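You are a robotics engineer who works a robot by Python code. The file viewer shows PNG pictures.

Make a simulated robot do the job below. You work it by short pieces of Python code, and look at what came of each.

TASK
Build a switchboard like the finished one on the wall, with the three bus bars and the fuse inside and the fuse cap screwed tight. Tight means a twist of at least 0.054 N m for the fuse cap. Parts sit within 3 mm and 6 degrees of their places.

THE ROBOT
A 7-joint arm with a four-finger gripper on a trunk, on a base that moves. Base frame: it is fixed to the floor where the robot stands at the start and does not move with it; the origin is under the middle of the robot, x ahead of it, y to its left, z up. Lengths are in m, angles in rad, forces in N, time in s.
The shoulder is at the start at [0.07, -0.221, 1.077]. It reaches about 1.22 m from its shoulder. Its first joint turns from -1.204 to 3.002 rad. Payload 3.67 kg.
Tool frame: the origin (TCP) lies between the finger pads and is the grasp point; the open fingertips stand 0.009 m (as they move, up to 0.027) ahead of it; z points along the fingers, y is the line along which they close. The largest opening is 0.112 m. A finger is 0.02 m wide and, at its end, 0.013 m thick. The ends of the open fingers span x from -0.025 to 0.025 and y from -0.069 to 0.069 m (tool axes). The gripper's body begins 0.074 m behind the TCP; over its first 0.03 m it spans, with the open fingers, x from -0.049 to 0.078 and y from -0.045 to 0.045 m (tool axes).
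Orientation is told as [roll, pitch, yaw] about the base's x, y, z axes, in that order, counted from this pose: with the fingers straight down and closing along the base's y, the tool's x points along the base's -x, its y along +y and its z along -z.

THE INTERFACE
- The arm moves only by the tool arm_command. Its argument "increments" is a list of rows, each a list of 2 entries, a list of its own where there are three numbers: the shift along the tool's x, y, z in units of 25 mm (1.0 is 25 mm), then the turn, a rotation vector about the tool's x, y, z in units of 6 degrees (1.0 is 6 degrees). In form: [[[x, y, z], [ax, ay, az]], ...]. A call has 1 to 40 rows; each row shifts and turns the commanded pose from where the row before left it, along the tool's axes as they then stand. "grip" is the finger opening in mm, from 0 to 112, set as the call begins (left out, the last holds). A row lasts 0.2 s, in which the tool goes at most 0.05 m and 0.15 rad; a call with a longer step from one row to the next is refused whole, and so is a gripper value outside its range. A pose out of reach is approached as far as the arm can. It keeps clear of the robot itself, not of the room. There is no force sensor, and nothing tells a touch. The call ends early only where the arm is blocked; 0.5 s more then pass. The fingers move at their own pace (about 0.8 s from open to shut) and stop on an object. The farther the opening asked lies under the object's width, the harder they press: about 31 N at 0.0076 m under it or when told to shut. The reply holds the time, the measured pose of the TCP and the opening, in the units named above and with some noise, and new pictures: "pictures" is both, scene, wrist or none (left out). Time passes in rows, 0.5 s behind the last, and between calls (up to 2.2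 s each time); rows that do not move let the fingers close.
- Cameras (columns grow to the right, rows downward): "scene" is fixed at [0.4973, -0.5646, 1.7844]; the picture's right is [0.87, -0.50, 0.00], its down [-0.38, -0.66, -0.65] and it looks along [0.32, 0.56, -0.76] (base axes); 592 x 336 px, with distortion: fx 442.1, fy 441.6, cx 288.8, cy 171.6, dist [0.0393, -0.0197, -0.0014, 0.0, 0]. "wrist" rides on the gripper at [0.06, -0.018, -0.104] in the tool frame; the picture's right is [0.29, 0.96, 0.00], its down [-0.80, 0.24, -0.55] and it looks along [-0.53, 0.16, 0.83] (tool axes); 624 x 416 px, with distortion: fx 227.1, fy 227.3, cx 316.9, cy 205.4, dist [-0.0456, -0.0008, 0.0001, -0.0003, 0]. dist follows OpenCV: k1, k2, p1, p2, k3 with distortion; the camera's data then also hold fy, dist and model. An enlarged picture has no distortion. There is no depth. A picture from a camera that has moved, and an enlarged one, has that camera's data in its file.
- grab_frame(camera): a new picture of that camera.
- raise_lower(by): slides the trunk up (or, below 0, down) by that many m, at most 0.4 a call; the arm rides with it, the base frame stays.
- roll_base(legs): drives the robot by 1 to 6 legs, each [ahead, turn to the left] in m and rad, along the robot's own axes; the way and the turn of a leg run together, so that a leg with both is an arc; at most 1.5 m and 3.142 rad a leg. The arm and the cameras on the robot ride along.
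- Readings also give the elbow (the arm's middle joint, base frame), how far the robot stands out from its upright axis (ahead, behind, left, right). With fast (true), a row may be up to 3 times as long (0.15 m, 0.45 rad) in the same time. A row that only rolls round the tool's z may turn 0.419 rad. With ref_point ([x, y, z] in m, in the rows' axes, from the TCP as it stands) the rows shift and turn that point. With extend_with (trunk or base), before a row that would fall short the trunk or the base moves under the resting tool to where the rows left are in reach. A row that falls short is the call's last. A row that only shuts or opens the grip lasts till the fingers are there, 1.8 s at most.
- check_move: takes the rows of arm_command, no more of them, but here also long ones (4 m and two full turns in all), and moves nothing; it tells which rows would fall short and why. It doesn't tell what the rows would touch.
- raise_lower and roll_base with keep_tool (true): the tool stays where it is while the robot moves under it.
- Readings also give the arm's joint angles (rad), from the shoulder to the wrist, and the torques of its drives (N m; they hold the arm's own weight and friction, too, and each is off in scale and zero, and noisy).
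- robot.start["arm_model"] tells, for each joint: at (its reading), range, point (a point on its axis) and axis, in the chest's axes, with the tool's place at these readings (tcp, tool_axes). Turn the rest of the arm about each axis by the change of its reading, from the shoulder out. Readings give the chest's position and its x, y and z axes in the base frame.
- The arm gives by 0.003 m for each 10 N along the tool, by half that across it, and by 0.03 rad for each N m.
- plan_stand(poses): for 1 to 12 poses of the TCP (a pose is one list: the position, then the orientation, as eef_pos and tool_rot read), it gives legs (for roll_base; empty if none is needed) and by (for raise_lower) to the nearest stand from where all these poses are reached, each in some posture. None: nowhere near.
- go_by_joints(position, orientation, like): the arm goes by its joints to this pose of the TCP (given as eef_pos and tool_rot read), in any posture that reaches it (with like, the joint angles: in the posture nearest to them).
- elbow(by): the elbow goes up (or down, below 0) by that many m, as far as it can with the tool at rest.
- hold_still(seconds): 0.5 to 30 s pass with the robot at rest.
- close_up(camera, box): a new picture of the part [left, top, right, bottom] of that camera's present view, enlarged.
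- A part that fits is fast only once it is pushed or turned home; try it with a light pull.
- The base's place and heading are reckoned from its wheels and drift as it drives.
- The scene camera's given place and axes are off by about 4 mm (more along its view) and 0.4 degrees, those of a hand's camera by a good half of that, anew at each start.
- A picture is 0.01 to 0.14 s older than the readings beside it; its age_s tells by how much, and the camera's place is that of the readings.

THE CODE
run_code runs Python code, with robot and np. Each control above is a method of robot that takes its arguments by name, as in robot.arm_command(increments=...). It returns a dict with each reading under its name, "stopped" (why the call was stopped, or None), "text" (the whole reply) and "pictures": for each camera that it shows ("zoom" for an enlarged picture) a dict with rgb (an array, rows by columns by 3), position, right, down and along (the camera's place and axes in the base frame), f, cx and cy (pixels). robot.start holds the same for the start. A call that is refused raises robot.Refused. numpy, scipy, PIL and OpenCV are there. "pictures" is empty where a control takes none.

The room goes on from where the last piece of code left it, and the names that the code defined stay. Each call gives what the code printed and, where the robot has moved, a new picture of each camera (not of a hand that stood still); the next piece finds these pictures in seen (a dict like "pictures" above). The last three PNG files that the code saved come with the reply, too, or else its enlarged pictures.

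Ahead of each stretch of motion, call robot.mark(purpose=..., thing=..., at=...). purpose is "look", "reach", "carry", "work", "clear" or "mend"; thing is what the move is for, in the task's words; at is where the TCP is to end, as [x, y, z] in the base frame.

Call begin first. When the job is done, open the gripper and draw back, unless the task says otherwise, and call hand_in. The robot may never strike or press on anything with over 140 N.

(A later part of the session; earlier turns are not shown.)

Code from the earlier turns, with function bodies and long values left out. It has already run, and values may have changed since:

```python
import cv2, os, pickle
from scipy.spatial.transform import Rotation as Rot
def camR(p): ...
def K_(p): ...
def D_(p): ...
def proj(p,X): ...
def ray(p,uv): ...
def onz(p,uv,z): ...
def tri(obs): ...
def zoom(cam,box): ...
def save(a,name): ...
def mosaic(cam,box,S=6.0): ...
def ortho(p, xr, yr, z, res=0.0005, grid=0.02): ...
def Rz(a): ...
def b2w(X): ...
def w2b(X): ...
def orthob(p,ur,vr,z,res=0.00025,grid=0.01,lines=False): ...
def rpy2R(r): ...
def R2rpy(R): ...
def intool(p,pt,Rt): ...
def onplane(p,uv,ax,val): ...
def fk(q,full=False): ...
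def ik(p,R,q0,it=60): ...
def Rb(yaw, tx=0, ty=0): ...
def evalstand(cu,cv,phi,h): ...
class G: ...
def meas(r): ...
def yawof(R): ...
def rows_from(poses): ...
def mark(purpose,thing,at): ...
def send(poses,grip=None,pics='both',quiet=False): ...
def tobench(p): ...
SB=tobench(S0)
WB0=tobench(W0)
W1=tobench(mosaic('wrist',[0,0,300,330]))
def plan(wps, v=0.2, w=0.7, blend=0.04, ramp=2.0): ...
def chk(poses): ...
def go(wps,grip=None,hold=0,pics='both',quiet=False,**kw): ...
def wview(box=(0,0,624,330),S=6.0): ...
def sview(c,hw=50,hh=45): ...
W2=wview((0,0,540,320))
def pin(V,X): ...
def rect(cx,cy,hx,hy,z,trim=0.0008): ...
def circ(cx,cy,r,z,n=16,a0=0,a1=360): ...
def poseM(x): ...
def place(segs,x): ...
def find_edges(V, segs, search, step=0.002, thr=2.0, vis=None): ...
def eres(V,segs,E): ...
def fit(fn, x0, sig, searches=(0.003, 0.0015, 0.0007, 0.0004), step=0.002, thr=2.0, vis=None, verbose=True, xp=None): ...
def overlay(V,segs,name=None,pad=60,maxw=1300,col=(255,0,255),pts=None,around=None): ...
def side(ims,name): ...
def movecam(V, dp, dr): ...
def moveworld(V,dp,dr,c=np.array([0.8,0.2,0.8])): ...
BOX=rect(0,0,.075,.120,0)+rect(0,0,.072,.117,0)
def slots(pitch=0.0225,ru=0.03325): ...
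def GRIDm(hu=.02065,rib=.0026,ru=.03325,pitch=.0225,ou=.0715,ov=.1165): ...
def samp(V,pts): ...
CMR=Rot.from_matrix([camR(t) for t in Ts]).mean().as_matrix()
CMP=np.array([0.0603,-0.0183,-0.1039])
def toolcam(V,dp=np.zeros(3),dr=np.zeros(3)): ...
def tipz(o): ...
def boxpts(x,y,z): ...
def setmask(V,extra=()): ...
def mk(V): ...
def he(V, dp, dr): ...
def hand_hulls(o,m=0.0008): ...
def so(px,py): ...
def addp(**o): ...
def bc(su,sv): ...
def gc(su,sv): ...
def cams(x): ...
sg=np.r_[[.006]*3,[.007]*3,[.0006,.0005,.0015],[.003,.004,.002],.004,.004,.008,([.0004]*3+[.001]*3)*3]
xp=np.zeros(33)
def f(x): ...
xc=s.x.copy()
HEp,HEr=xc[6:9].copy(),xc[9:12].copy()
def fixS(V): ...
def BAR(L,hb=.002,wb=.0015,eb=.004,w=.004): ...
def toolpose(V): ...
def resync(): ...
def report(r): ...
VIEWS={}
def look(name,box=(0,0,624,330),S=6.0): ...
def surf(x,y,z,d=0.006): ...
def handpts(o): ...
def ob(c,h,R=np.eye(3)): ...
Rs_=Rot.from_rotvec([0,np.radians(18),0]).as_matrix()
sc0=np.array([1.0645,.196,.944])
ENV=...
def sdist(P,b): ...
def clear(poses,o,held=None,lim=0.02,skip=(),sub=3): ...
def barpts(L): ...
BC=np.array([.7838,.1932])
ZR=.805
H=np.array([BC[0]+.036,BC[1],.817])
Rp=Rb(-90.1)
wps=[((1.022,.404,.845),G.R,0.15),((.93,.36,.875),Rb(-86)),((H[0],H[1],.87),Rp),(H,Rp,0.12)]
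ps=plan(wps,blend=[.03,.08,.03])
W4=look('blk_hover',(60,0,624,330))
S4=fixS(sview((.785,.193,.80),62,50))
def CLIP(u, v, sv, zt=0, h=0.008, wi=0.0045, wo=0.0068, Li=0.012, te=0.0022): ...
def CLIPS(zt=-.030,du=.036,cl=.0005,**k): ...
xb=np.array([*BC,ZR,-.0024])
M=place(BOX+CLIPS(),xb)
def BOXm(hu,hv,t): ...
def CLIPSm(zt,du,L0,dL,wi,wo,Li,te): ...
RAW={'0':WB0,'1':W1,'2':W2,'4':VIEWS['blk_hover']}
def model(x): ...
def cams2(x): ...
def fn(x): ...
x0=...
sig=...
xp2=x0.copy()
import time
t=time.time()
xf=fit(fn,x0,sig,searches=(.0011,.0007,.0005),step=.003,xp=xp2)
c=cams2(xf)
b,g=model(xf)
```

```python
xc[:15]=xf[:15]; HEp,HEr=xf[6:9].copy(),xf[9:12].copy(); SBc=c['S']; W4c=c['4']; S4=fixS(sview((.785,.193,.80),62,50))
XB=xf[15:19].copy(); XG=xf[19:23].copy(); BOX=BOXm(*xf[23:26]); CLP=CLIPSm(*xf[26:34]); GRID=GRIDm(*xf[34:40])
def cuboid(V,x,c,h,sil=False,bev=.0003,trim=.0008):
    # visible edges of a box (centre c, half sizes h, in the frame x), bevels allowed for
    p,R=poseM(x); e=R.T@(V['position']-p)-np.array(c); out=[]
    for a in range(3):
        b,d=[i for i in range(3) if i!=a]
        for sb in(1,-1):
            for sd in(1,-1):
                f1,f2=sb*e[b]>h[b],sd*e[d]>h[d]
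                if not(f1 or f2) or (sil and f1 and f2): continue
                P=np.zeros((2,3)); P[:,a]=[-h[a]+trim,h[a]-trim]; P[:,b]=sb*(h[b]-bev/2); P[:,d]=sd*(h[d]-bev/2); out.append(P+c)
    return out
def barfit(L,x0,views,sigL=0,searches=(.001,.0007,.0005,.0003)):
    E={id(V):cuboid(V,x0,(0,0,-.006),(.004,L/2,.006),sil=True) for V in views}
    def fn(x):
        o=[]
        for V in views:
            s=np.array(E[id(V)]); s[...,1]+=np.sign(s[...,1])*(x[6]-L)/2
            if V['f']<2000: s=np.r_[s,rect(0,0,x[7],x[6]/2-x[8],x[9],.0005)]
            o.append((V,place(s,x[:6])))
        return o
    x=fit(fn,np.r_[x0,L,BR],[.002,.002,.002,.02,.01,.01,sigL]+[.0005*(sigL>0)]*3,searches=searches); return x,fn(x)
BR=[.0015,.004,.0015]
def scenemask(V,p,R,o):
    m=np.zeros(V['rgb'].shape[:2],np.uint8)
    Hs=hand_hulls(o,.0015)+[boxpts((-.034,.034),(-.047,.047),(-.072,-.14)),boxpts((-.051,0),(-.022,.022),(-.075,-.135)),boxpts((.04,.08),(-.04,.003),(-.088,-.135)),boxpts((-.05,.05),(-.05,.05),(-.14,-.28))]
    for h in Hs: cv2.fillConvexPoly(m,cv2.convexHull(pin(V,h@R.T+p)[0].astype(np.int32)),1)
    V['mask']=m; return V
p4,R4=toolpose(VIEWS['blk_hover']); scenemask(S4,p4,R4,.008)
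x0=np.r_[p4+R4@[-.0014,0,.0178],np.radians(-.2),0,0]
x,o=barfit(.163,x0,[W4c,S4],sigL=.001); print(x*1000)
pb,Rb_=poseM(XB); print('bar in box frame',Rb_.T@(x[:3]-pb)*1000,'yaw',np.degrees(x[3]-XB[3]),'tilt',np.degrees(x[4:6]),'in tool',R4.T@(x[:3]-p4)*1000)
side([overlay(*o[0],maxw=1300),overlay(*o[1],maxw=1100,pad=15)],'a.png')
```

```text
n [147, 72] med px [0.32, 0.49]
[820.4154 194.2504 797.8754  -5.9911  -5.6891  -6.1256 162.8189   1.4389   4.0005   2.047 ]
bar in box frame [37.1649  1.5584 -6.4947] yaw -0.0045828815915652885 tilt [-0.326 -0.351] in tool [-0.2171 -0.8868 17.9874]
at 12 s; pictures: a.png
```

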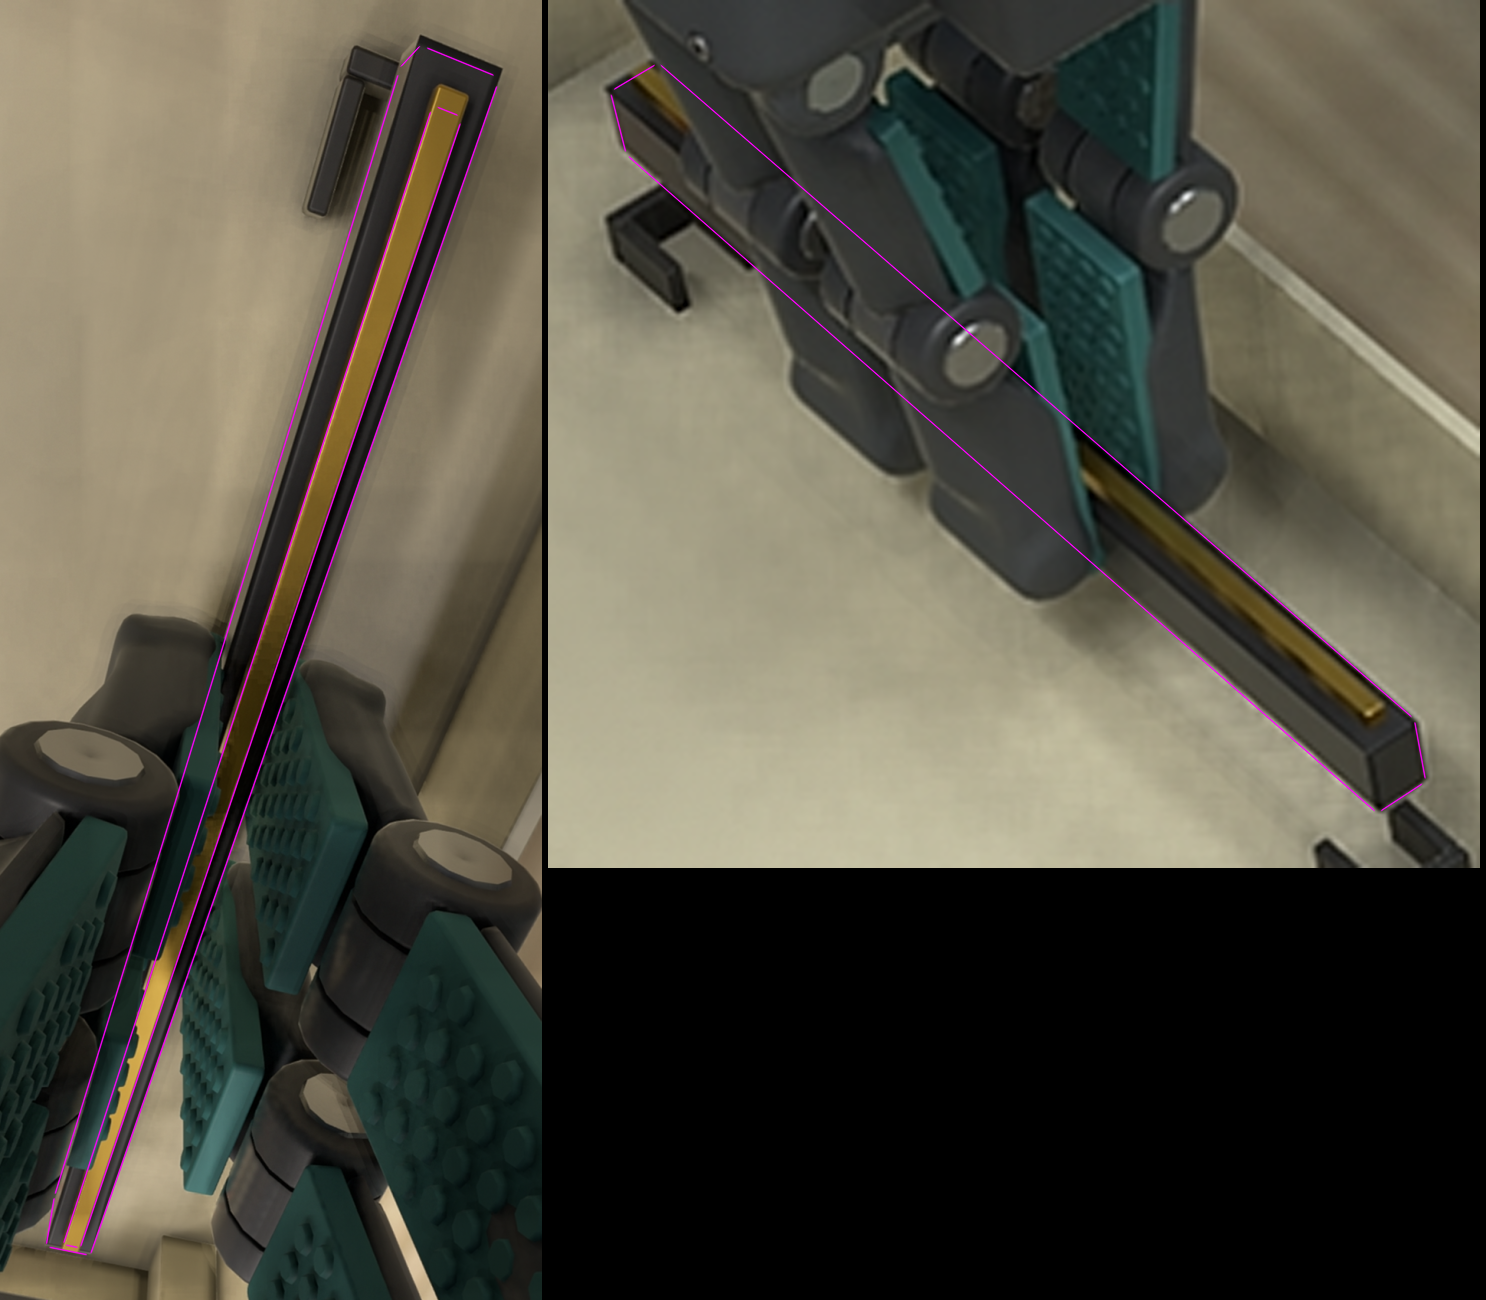

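```python
def gradimg(V,X,sg):
    uv=pin(V,X)[0]; H,Wd=V['rgb'].shape[:2]
    x0,y0=np.clip(uv.min(0)-120,0,[Wd-8,H-8]).astype(int); x1,y1=np.clip(uv.max(0)+120,[x0+8,y0+8],[Wd,H]).astype(int)
    im=cv2.GaussianBlur(np.sqrt(V['rgb'][y0:y1,x0:x1].astype(np.float32))*16,(0,0),sg)
    gx=cv2.Sobel(im,cv2.CV_32F,1,0)/8*sg; gy=cv2.Sobel(im,cv2.CV_32F,0,1)/8*sg
    ok=cv2.erode((V['rgb'][y0:y1,x0:x1].max(2)>0).astype(np.uint8),np.ones((15,15),np.uint8))
    if V.get('mask') is not None: ok=ok*(V['mask'][y0:y1,x0:x1]==0)
    return gx*ok[...,None],gy*ok[...,None],np.array([x0,y0])
def coarse(fn,x0,rng,n=400,its=6,blur=(.0005,.0004,.0003,.0003,.0002,.00015),seed=0,cap=12):
    # cross-entropy search on edge strength; rng: search widths
    rs=np.random.RandomState(seed); x0=np.array(x0,float); rng=np.array(rng,float); o=fn(x0); smp=[]
    for V,s in o:
        I=[];T=[];Wt=[]
        for i,e in enumerate(s):
            L=np.linalg.norm(e[1]-e[0]); m=int(np.clip(L/.002,3,14)); I+=[i]*m; T+=list((np.arange(m)+.5)/m); Wt+=[np.sqrt(min(L,.03)/.01)/m]*m
        smp.append((np.array(I),np.array(T)[:,None],np.array(Wt)))
    def pts(x):
        out=[]
        for (V,s),(I,T,Wt) in zip(fn(x),smp):
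            a=pin(V,s[I,0]*(1-T)+s[I,1]*T)[0]; out.append(a)
        return out
    P0=pts(x0); fr=np.where(rng>0)[0]; J=[[] for _ in o]
    for i in fr:
        x=x0.copy(); x[i]+=rng[i]
        for j,a in enumerate(pts(x)): J[j].append(a-P0[j])
    NR=[]
    for (V,s),(I,T,Wt) in zip(o,smp):
        d=pin(V,s[I,1])[0]-pin(V,s[I,0])[0]; d/=np.linalg.norm(d,axis=1,keepdims=True)+1e-9; NR.append(np.c_[-d[:,1],d[:,0]])
    mu=np.zeros(len(fr)); cov=np.eye(len(fr)); cache={}
    for it in range(its):
        b=blur[min(it,len(blur)-1)]; Y=rs.multivariate_normal(mu,cov,n*(4 if it==0 else 1)); Y[0]=mu; sc=-0.02*(Y**2).sum(1)
        for j,(V,s) in enumerate(o):
            if (j,b) not in cache: cache[j,b]=gradimg(V,s.reshape(-1,3),max(1.0,b*V['f']/np.median(pin(V,s.reshape(-1,3))[1])))
            gx,gy,of=cache[j,b]; U=np.round(P0[j][None]+np.einsum('nk,kpd->npd',Y,np.array(J[j]))-of).astype(int)
            ok=(U[...,0]>=0)&(U[...,1]>=0)&(U[...,0]<gx.shape[1])&(U[...,1]<gx.shape[0]); U=np.clip(U,0,[gx.shape[1]-1,gx.shape[0]-1])
            g=np.linalg.norm(gx[U[...,1],U[...,0]]*NR[j][None,:,:1]+gy[U[...,1],U[...,0]]*NR[j][None,:,1:],axis=2)*ok
            sc=sc+(np.tanh(g/cap)*smp[j][2]).sum(1)
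        el=Y[np.argsort(-sc)[:max(20,n//12)]]; mu=el.mean(0); cov=np.cov(el.T)*1.3+1e-4*np.eye(len(fr))
    x=x0.copy(); x[fr]+=mu*rng[fr]; return x
def barfit(L,x0,views,sigL=0,rng=(.0012,.0012,.001,.005,0,.005)):
    E={id(V):cuboid(V,x0,(0,0,-.006),(.004,L/2,.006),sil=True) for V in views}
    def fn(x):
        o=[]
        for V in views:
            s=np.array(E[id(V)]); s[...,1]+=np.sign(s[...,1])*(x[6]-L)/2
            if V['f']<2000: s=np.r_[s,rect(0,0,x[7],x[6]/2-x[8],x[9],.0005)]
            o.append((V,place(s,x[:6])))
        return o
    x=coarse(fn,np.r_[x0,L,BR],list(rng[:4])+[rng[5],rng[4],sigL*.5,0,0,0])
    x=fit(fn,x,[.002,.002,.002,.02,.01,.005,sigL]+[.0005*(sigL>0)]*3,searches=(.0006,.0004,.0003),step=.0015); return x,fn(x)
x,o=barfit(.163,np.r_[.8208,.1948,.798,-.005,-.004,0],[W4c,S4],sigL=.001); print(x*1000)
print('bar in box frame',Rb_.T@(x[:3]-pb)*1000,'yaw',np.degrees(x[3]-XB[3]),'tilt',np.degrees(x[4:6]),'in tool',R4.T@(x[:3]-p4)*1000)
side([overlay(*o[0],maxw=1300),overlay(*o[1],maxw=1100,pad=15)],'a.png')
```

```text
n [193, 98] med px [0.15, 0.15]
[820.2415 194.5038 798.7706  -4.442    3.7474   2.374  163.051    1.4209   3.9999   2.2657]
bar in box frame [36.9896  1.8108 -5.5994] yaw 0.08417268998872002 tilt [0.2147 0.136 ] in tool [ 0.0398 -1.0597 17.093 ]
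at 12 s; pictures: a.png
```

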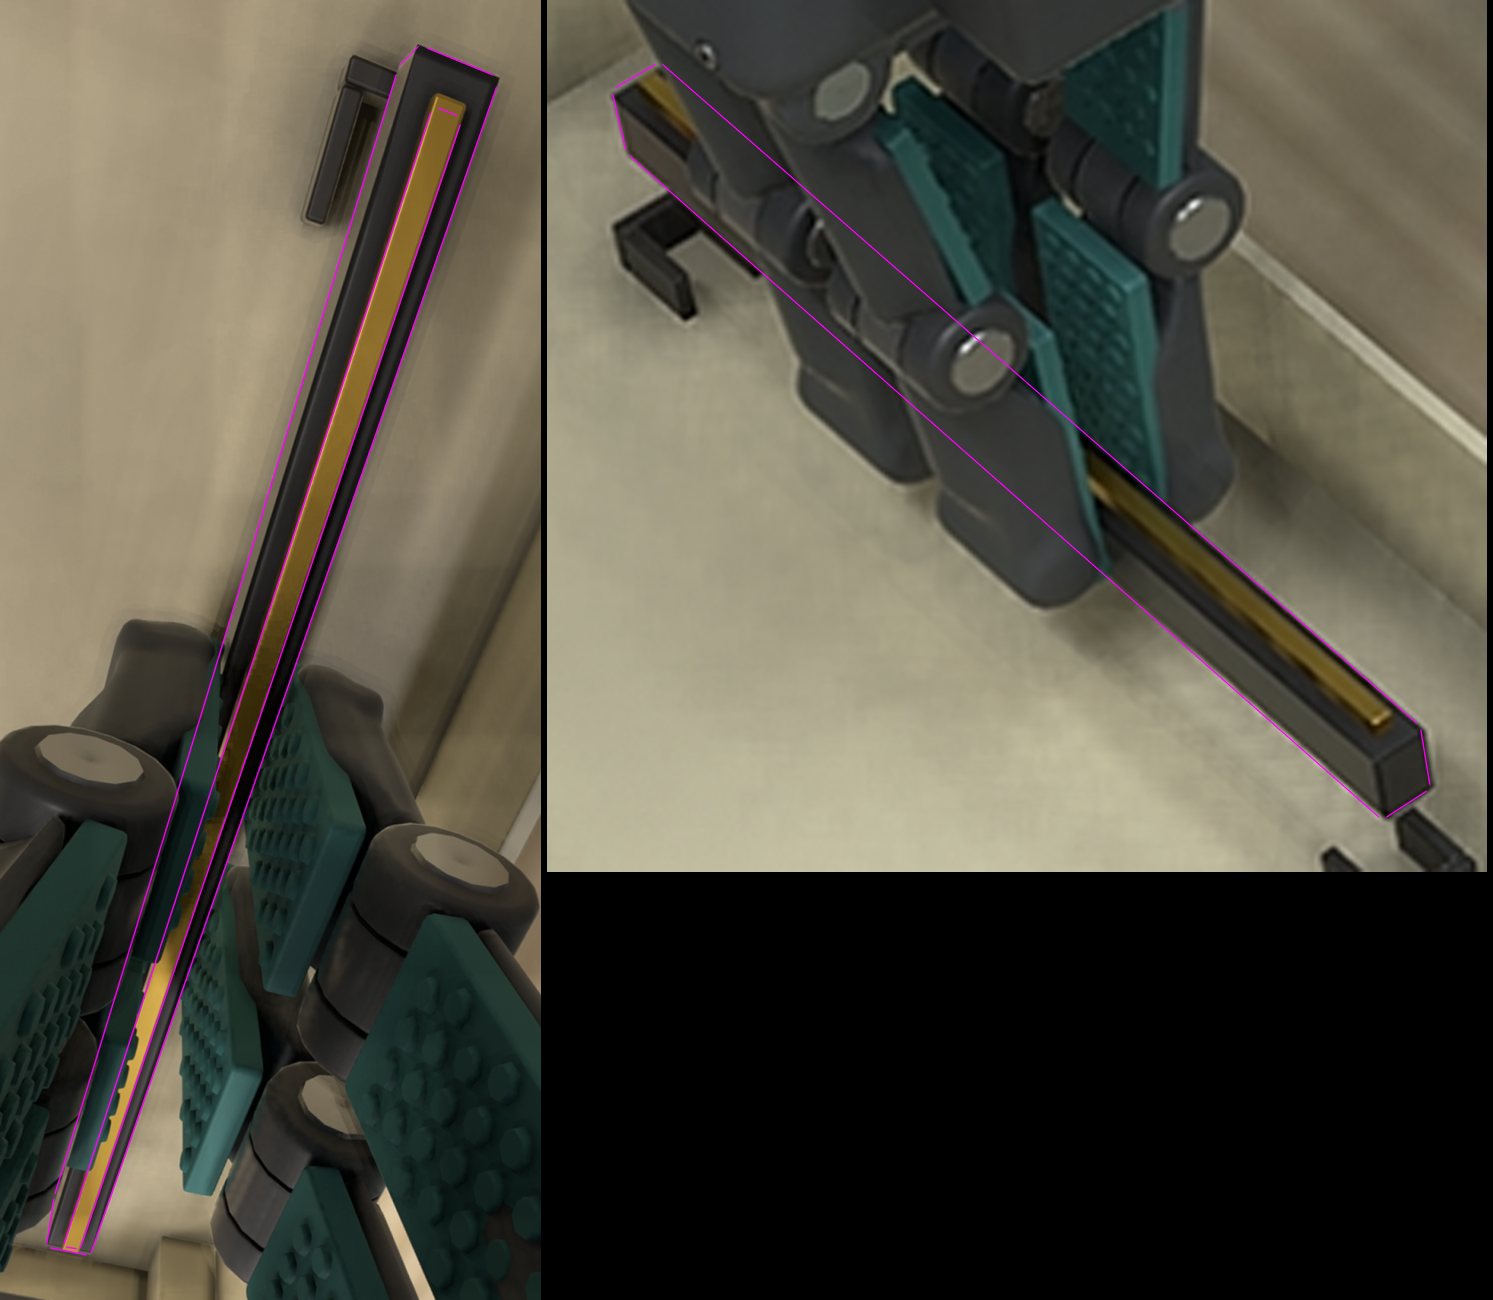

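```python
def barfit(L,x0,views,sigL=0,rng=(.0012,.0012,.001,.005,.005,.04)):
    E={id(V):cuboid(V,x0,(0,0,-.006),(.004,L/2,.006),sil=True) for V in views}
    def fn(x):
        o=[]
        for V in views:
            s=np.array(E[id(V)]); s[...,1]+=np.sign(s[...,1])*(x[6]-L)/2
            if V['f']<2000: s=np.r_[s,rect(0,0,x[7],x[6]/2-x[8],x[9],.0005)]
            o.append((V,place(s,x[:6])))
        return o
    x=coarse(fn,np.r_[x0,L,BR],list(rng)+[sigL*.5,0,0,0])
    x=fit(fn,x,[.002,.002,.002,.02,.01,rng[5],sigL]+[.0005*(sigL>0)]*3,searches=(.0006,.0004,.0003),step=.0015); return x,fn(x)
BR=[.0014,.003,.002]
x,o=barfit(.163,np.r_[.8202,.1945,.7988,-.005,.003,-.03],[W4c,S4],sigL=.001); print(x*1000)
bot=place([[(0,0,-.012)]],x[:6])[0,0]
print('bar top in box frame',Rb_.T@(x[:3]-pb)*1000,'bottom',Rb_.T@(bot-pb)*1000,'yaw',np.degrees(x[3]-XB[3]),'tilt',np.degrees(x[4:6]),'in tool',R4.T@(x[:3]-p4)*1000)
e=place([[(0,.06,0),(0,.085,0)]],x[:6])
side([overlay(*o[0],maxw=900,around=e,pad=90),overlay(W4c,np.zeros((1,2,3)),maxw=900,around=e,pad=90)],'a.png')
```

```text
n [201, 99] med px [0.27, 0.25]
[820.609  194.6737 796.8887  -7.0237 -11.9461 -69.727  163.8246   1.4381   3.2093   2.7537]
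bar top in box frame [37.3561  1.9828 -7.4814] bottom [ 38.192    1.8386 -19.4514] yaw -0.06374550037685826 tilt [-0.6845 -3.9951] in tool [ 0.2023 -0.697  18.9764]
at 12 s; pictures: a.png
```

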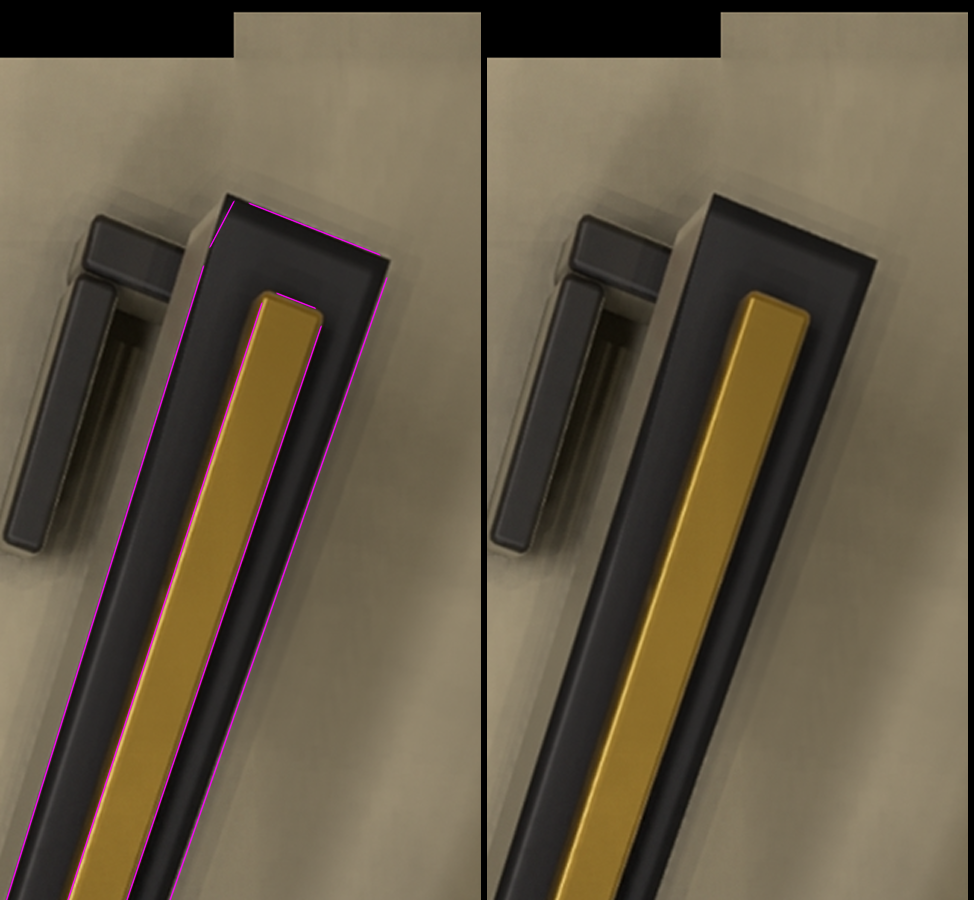

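```python
x,o=barfit(.163,np.r_[.8202,.1945,.7988,-.005,.003,0],[W4c,S4],rng=(.001,.001,.001,.005,.005,.004)); print(x*1000)
def turned(R,yaw=0,rx=0,ry=0): return Rot.from_rotvec([rx,ry,yaw]).as_matrix()@R
def locbox(V,M,sig=(.001,)*3+(.003,)*3,rng=None,searches=(.0008,.0005,.0003),verbose=True):
    # put the camera right against a known model
    c=M.reshape(-1,3).mean(0); fn=lambda x:[(moveworld(V,x[:3],x[3:6],c),M)]
    x=np.zeros(6)
    if rng is not None: x=coarse(lambda x:[(V,(M-c-x[:3])@Rot.from_rotvec(x[3:6]).as_matrix()+c)],x,rng)
    x=fit(fn,x,sig,searches=searches,xp=np.zeros(6),verbose=verbose)
    if verbose: print('  cam shift',np.round(x[:3]*1000,2),np.round(np.degrees(x[3:]),2))
    return fn(x)[0][0]
d=place([[(.0358,0,0)]],XB)[0,0]-x[:3]; d[2]=-.0092; print(d*1000)
mark('carry','black bus bar',G.p+d+[0,0,-.011])
Rn=turned(G.R,XB[3]-x[3],-x[4])
go([(G.p+d,Rn,0.04)])
W5=look('blk_h2',(150,0,624,330)); MB=place(BOX+CLP,XB); MG=place(GRID,XG)
W5c=locbox(W5,np.r_[MB,MG],rng=(.0007,)*3+(.001,)*3); p5,R5=toolpose(VIEWS['blk_h2'])
S5=scenemask(fixS(sview((.785,.193,.80),62,50)),p5,R5,.008)
x,o=barfit(.163,np.r_[x[:3]+d,XB[3],0,0],[W5c,S5],rng=(.001,.001,.001,.005,.005,.004))
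print('bar top in box frame',Rb_.T@(x[:3]-pb)*1000,'yaw',np.degrees(x[3]-XB[3]),'tilt',np.degrees(x[4:6]),'in tool',R5.T@(x[:3]-p5)*1000)
side([overlay(*o[0],maxw=1000),overlay(*o[1],maxw=1000,pad=25)],'a.png')
```

```text
n [197, 98] med px [0.3, 0.21]
[820.2538 194.5099 798.8343  -4.3331   4.2004   3.6947 163.       1.4      3.       2.    ]
[-1.2125 -1.8098 -9.2   ]
t 13.2 stop None p [819.4 193.3 808.3] err [0.8 1.9 0.5] rot err [ 0.41 -0.12 -0.06] open 7.8
  q [ 2.48 -0.08 -0.01  2.11  0.21 -0.37  1.98] tau [43.51  1.47 -1.79 -7.85  0.23  0.09 -0.07] chest z 1.0764
  by cam: err [ 2.31 -0.21  0.8 ] rot [ 0.45 -0.07  0.05]
  n [1016] med px [0.24]
  cam shift [-0.54  1.24 -1.58] [-0.   -0.03 -0.03]
  n [193, 100] med px [0.29, 0.21]
bar top in box frame [ 36.2496  -0.0845 -14.597 ] yaw 0.09232673714546889 tilt [0.2226 0.219 ] in tool [ 1.3596 -1.4348 18.8306]
at 13 s; pictures: scene, wrist, a.png
```

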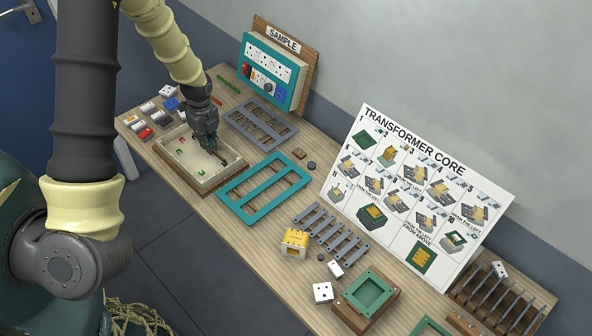

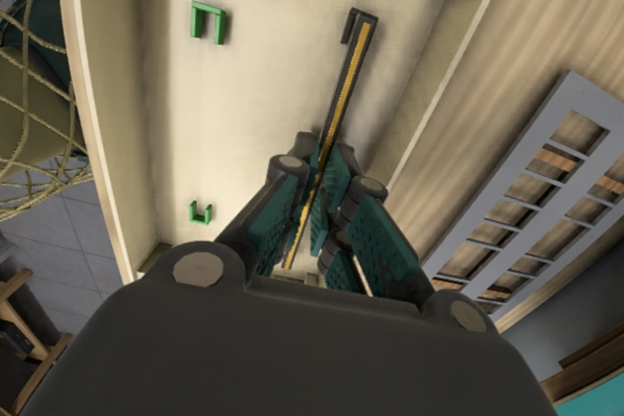

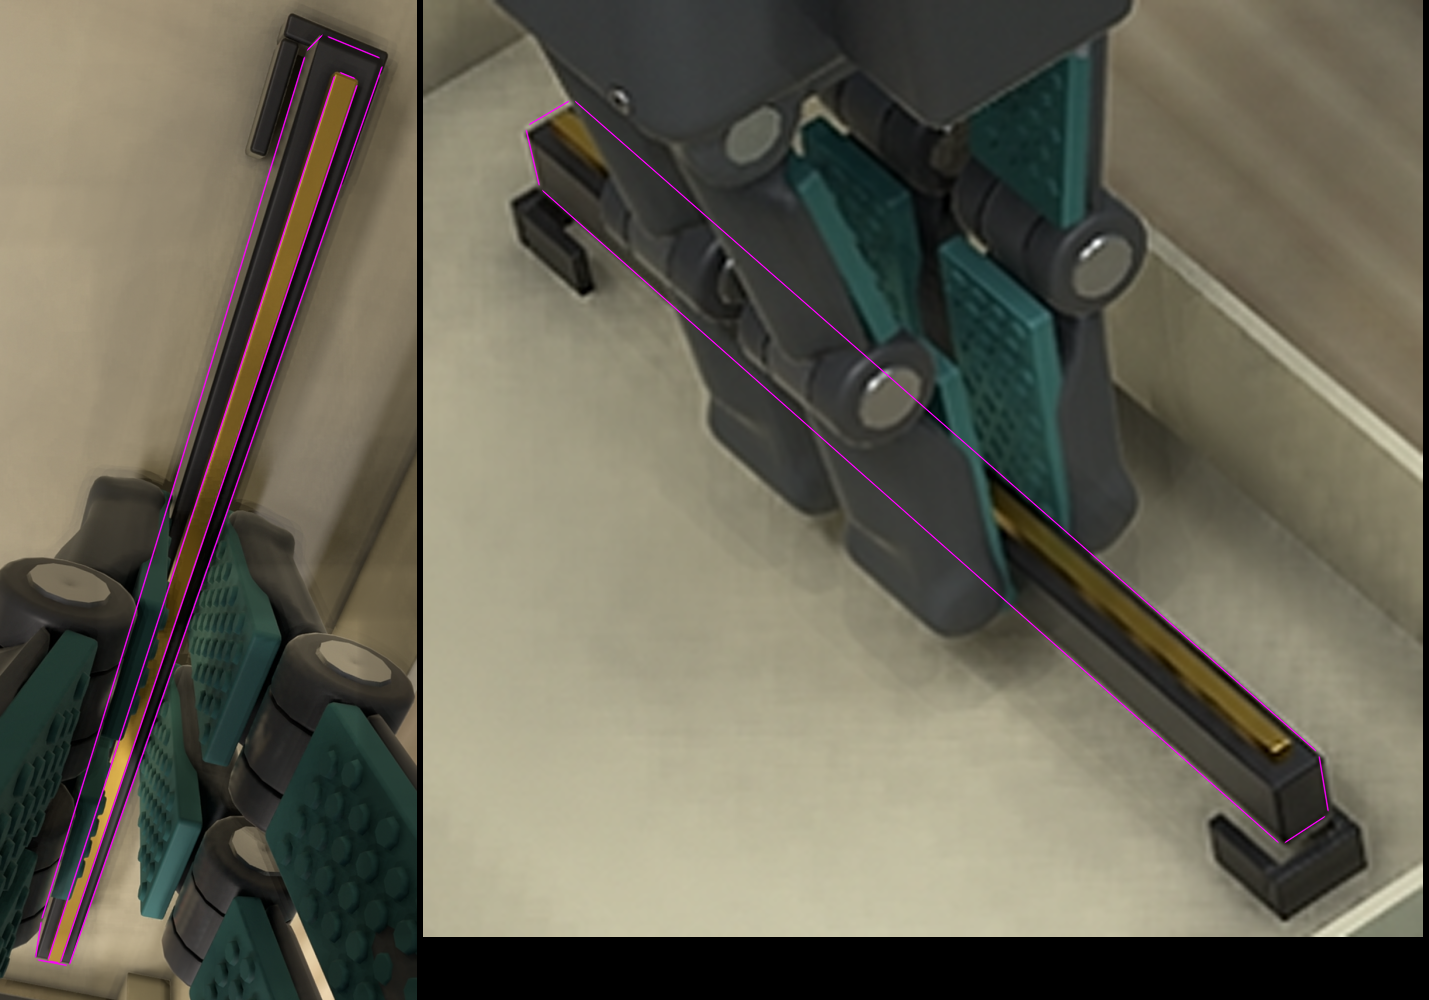

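```python
mark('work','black bus bar',G.p+[0,0,-.0145])
go([(G.p+[-.0004,0,-.0145],G.R,0.025)],hold=1)
def barcheck(L,xg,name,box=(150,0,624,330)):
    W=look(name,box); Wc=locbox(W,np.r_[MB,MG],rng=(.001,)*3+(.001,)*3); p,R=truetool(Wc)
    S=scenemask(fixS(sview((.785,.193,.80),62,50)),p,R,G.r['opening'])
    x,o=barfit(L,xg,[Wc,S],rng=(.001,.001,.0015,.005,.005,.004))
    print('tool-cmd',np.round((p-G.p)*1000,2),np.round(np.degrees(Rot.from_matrix(R@G.R.T).as_rotvec()),2))
    print('bar top in box frame',Rb_.T@(x[:3]-pb)*1000,'yaw',np.degrees(x[3]-XB[3]),'tilt',np.degrees(x[4:6]),'in tool',R.T@(x[:3]-p)*1000)
    side([overlay(*o[0],maxw=900),overlay(*o[1],maxw=900,pad=25)],'a.png'); return x,Wc
def truetool(Vc):
    R=camR(Vc).T@(Rot.from_rotvec(HEr).as_matrix()@CMR.T).T; return Vc['position']-R@(CMP+HEp),R
for n,V in(('4',W4c),('5',W5c)):
    p,R=truetool(V); cp,cR=V['cmd']; print(n,np.round((p-cp)*1000,2),np.round(np.degrees(Rot.from_matrix(R@cR.T).as_rotvec()),2))
x,Wc=barcheck(.163,np.r_[place([[(.0358,0,-.025)]],XB)[0,0],XB[3],0,0],'blk_in')
```

```text
t 14.5 stop None p [818.8 192.6 799.5] err [0.6 1.2 6.2] rot err [ 0.41 -0.   -0.06] open 7.8
  q [ 2.46 -0.08 -0.01  2.11  0.21 -0.36  1.98] tau [33.56  0.76 -1.59 -5.41  0.22  0.39 -0.1 ] chest z 1.0770
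  by cam: err [ 2.01 -0.    5.03] rot [ 0.52 -0.06  0.07]
4 [ 1.29  1.16 -0.78] [ 0.19 -0.07 -0.08]
5 [ 1.76  1.07 -0.82] [ 0.44 -0.1   0.02]
  n [992] med px [0.24]
  cam shift [-0.23  0.71  0.59] [-0.1   0.02 -0.03]
  n [190, 86] med px [0.37, 0.38]
tool-cmd [1.79 0.79 5.64] [ 0.42 -0.05  0.04]
bar top in box frame [ 35.9124  -0.3055 -22.7788] yaw 0.13339191126068964 tilt [0.1549 0.4363] in tool [ 0.1611 -0.8402 17.3481]
at 15 s; pictures: scene, wrist, a.png
```

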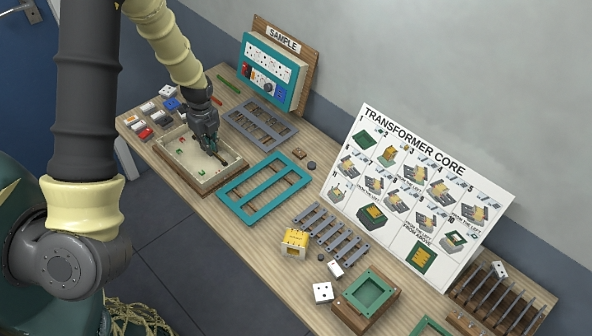

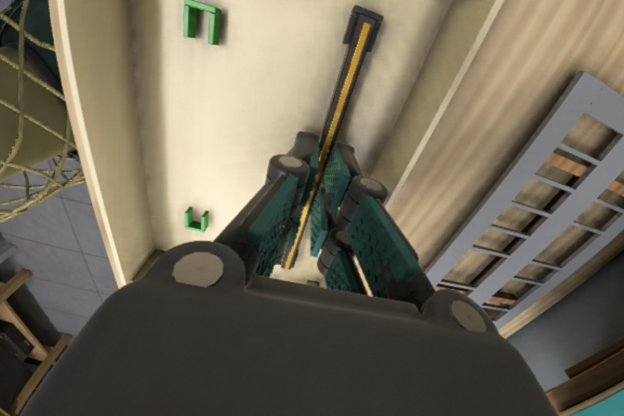

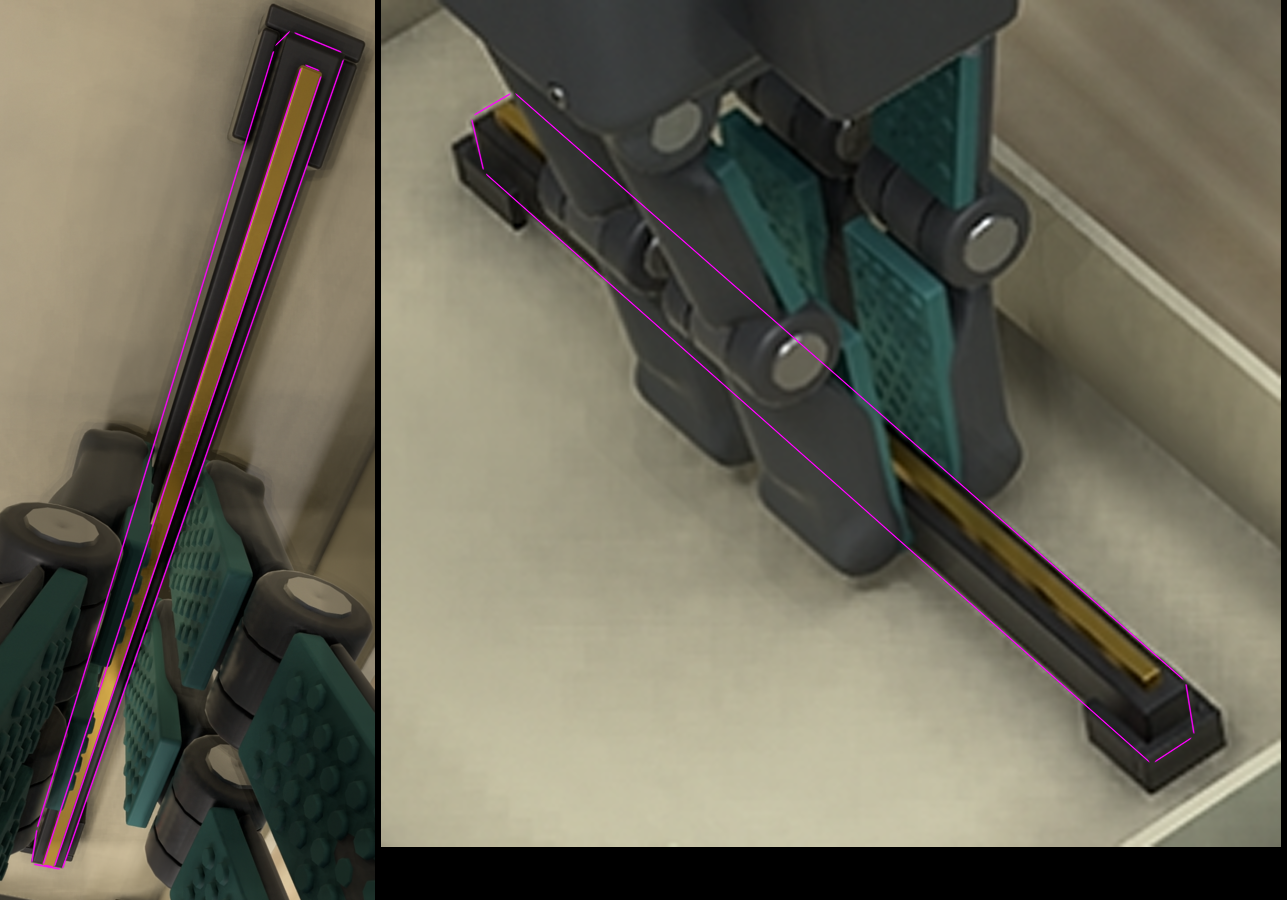

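```python
def floorfn(x): 
    hu,hv=xf[23]-.003,xf[24]-.003
    e=lambda s:place(s,XB)
    far=[[(hu,-.09,x[0]),(hu,.09,x[0])]]; near=[[(-hu,-.05,x[0]),(-hu,.07,x[0])]]; left=[[(-.05,hv,x[0]),(.05,hv,x[0])]]
    return [(SBc,e(far+left)),(W4c,e(near)),(W5c,e(near))]
print(fit(floorfn,[-.036],[.002],searches=(.0008,.0005),thr=.5)*1000)
def clipfn(x):
    o=[]
    for V in(SBc,W4c,W5c,Wc):
        s=[]
        for sv in(1,-1):
            L=xf[28]-xf[29]; v=sv*(L/2-xf[32]); 
            for su in(1,-1):
                cu=-xf[27]+su*(xf[30]+xf[31])/2
                if V is SBc or su==(1 if sv==1 else -1) or True: s+=[[(cu-.0008,v,x[0]),(cu+.0008,v,x[0])]]
        o.append((V,place(s,XB)))
    return o
g=place(cuboid(W4c,XB,(-xf[27],.058,-.0325),(.0068,.008,.0035)),XB)
side([overlay(W4c,np.zeros((1,2,3)),around=g,pad=30,maxw=600),overlay(Wc,np.zeros((1,2,3)),around=place([[(.03,-.085,-.036),(.043,-.06,-.02)]],XB),pad=40,maxw=600)],'a.png')
S=fixS(sview((.82,.13,.775),25,20))
M=np.concatenate([place([[(.0358-.004,-.066,z),(.0358-.004,-.05,z)]],XB) for z in(-.0228,-.0348,-.036)])
e=place([[(.02,-.09,-.036),(.05,-.02,-.02)]],XB)
side([overlay(S,M,around=e,pad=10,maxw=800),overlay(S,np.zeros((1,2,3)),around=e,pad=10,maxw=800)],'b.png')
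```

```text
n [139, 60, 12] med px [0.13, 0.87, 0.36]
[-36.3748]
at 15 s; pictures: a.png, b.png
```

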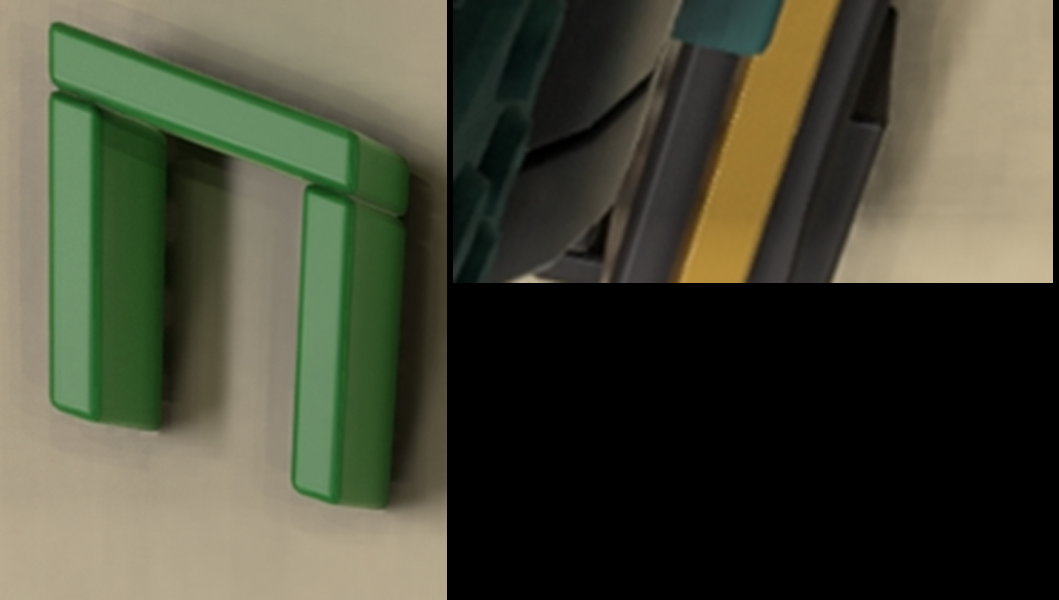

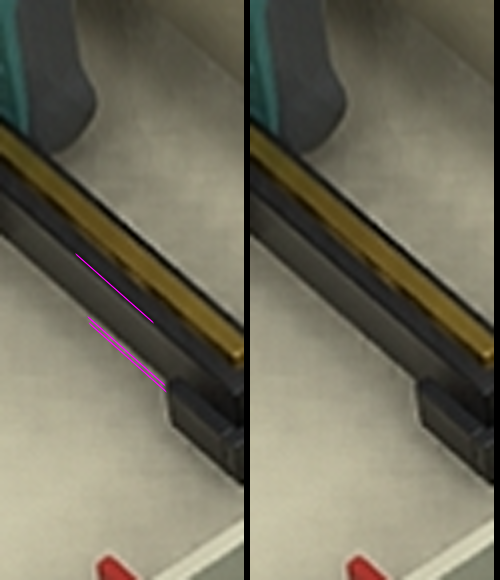

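```python
go([(G.p+[0,0,-.005],G.R,0.025)],hold=1)
x,Wc=barcheck(.163,np.r_[place([[(.0358,0,-.0235)]],XB)[0,0],XB[3],0,0],'blk_in2')
```

```text
t 15.4 stop None p [818.7 192.6 799.5] err [ 0.5  1.2 11.2] rot err [ 0.41 -0.23 -0.06] open 7.8
  q [ 2.46 -0.08 -0.01  2.11  0.21 -0.35  1.98] tau [26.95  0.31 -0.89 -3.67  0.31  0.68 -0.04] chest z 1.0772
  by cam: err [ 1.71  1.17 10.25] rot [ 0.62 -0.17 -0.05]
  n [997] med px [0.25]
  cam shift [ 0.05 -0.33  0.4 ] [-0.2  -0.02  0.09]
  n [198, 84] med px [0.28, 0.37]
tool-cmd [ 1.74  0.81 10.61] [ 0.42 -0.19  0.04]
bar top in box frame [ 35.8959  -0.2379 -22.7226] yaw 0.08886664332412904 tilt [-0.0108  0.5022] in tool [ 0.2077 -0.8486 17.2592]
at 15 s; pictures: scene, wrist, a.png
```

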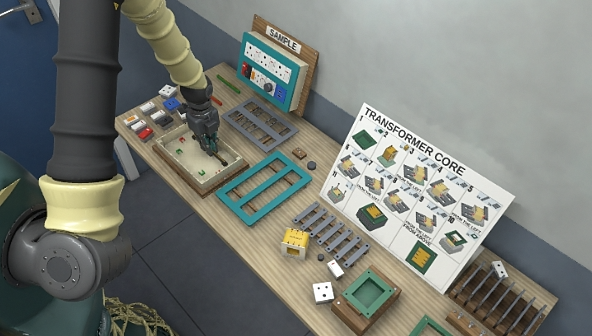

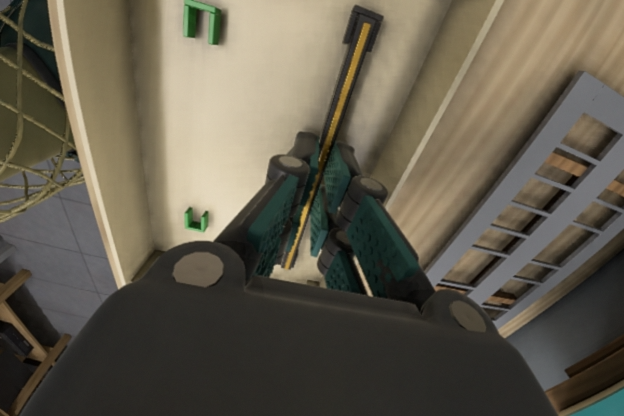

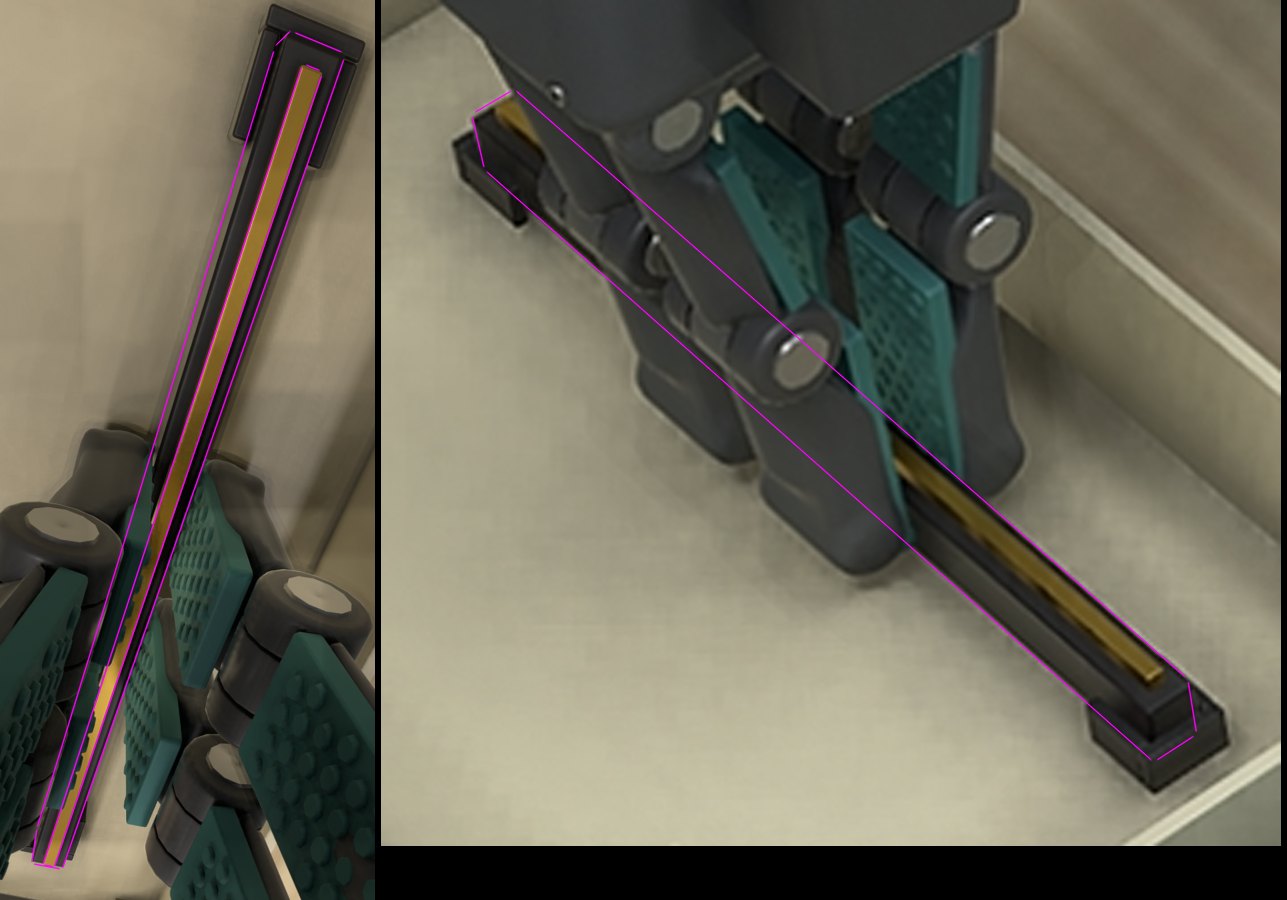

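```python
go([(G.p+[0,0,.0114+.0016],G.R,0.04)],hold=1)
x,Wc=barcheck(.163,np.r_[place([[(.0358,0,-.0225)]],XB)[0,0],XB[3],0,0],'blk_pull')
```

```text
t 16.6 stop None p [819.1 191.9 800.5] err [ 1.   0.5 -0.8] rot err [ 0.53 -0.23 -0.06] open 7.8
  q [ 2.47 -0.08 -0.01  2.11  0.22 -0.35  1.98] tau [44.13  1.34 -2.21 -8.26  0.14 -0.16 -0.12] chest z 1.0767
  by cam: err [ 2.23 -0.62 -1.8 ] rot [ 0.59 -0.21  0.  ]
  n [900] med px [0.23]
  cam shift [-0.13  1.29  0.54] [-0.12 -0.04  0.02]
  n [199, 86] med px [0.29, 0.38]
tool-cmd [ 2.08  0.7  -1.32] [ 0.47 -0.25  0.02]
bar top in box frame [ 36.2606  -0.4335 -21.6762] yaw 0.0800466488555243 tilt [0.0615 0.3608] in tool [ 0.1082 -0.8434 17.283 ]
at 17 s; pictures: scene, wrist, a.png
```

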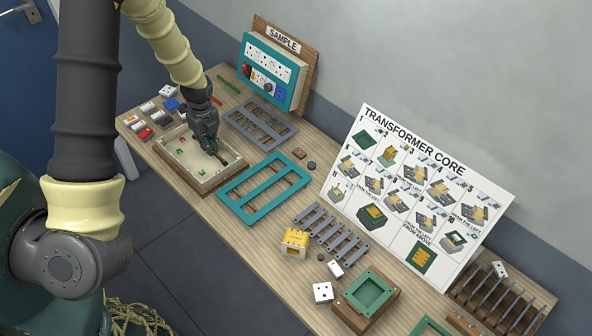

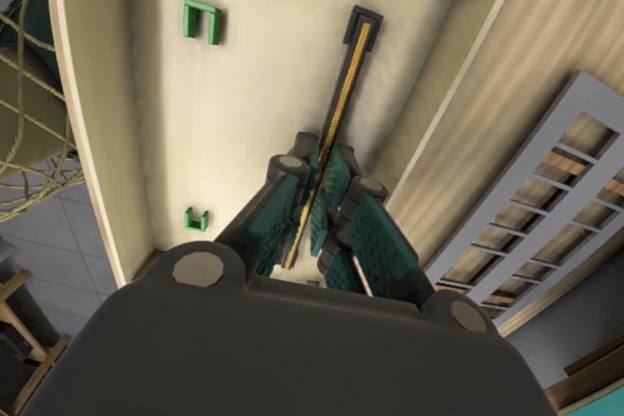

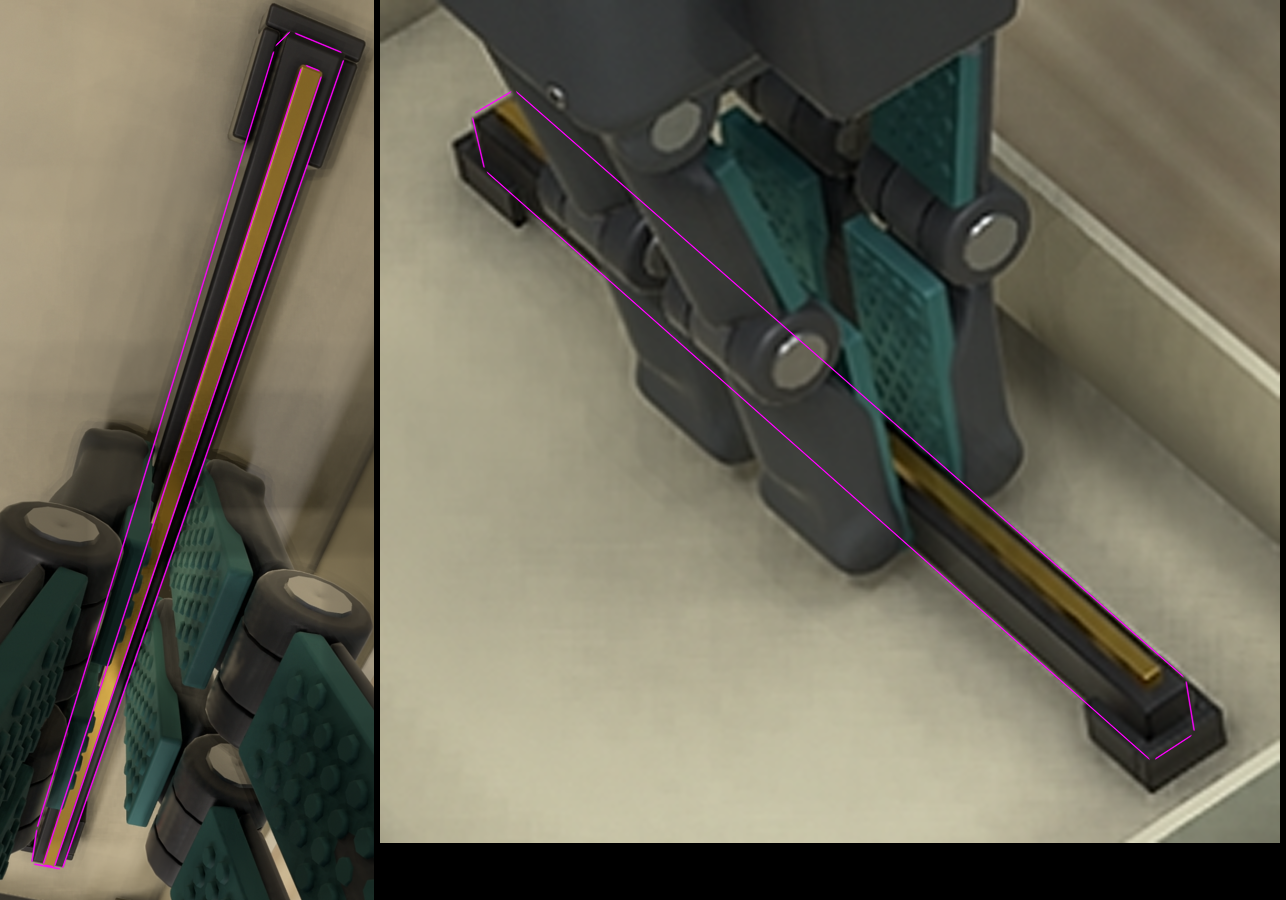

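```python
for n in('blk_in2','blk_pull'):
    W=he(VIEWS[n],HEp,HEr)
    for nm,M in(('box',MB),('grid',MG)):
        V=locbox(W,M,rng=(.001,)*3+(.001,)*3,sig=(.002,)*3+(.002,)*3,verbose=False); p,R=truetool(V); print(n,nm,np.round(p*1000,2),np.round(yawof(R),2))
S=scenemask(fixS(sview((.785,.193,.80),62,50)),G.p,G.R,.008)
x=fit(lambda x:[(S,place(BOX+CLP,x))],np.r_[XB,0,0],[.002,.002,.002,.005,.01,.01],searches=(.001,.0007)); print((x-np.r_[XB,0,0])*1000)
x=fit(lambda x:[(S4,place(BOX+CLP,x))],np.r_[XB,0,0],[.002,.002,.002,.005,.01,.01],searches=(.001,.0007)); print((x-np.r_[XB,0,0])*1000)
overlay(S,MB,'a.png',maxw=700)
```

```text
blk_in2 box [819.91 192.67 798.6 ] [  0.14   0.35 -90.18]
blk_in2 grid [819.9  192.24 799.01] [  0.17   0.17 -90.16]
blk_pull box [819.88 192.69 798.73] [  0.16   0.32 -90.18]
blk_pull grid [820.21 192.12 800.09] [  0.23   0.22 -90.17]
  n [757] med px [0.1]
[ 0.4074 -0.6506  0.821  -0.3313  0.1282 -1.9251]
  n [781] med px [0.11]
[-0.0283 -0.0693  0.09   -0.2759 -1.082   0.6745]
at 17 s; pictures: a.png
```

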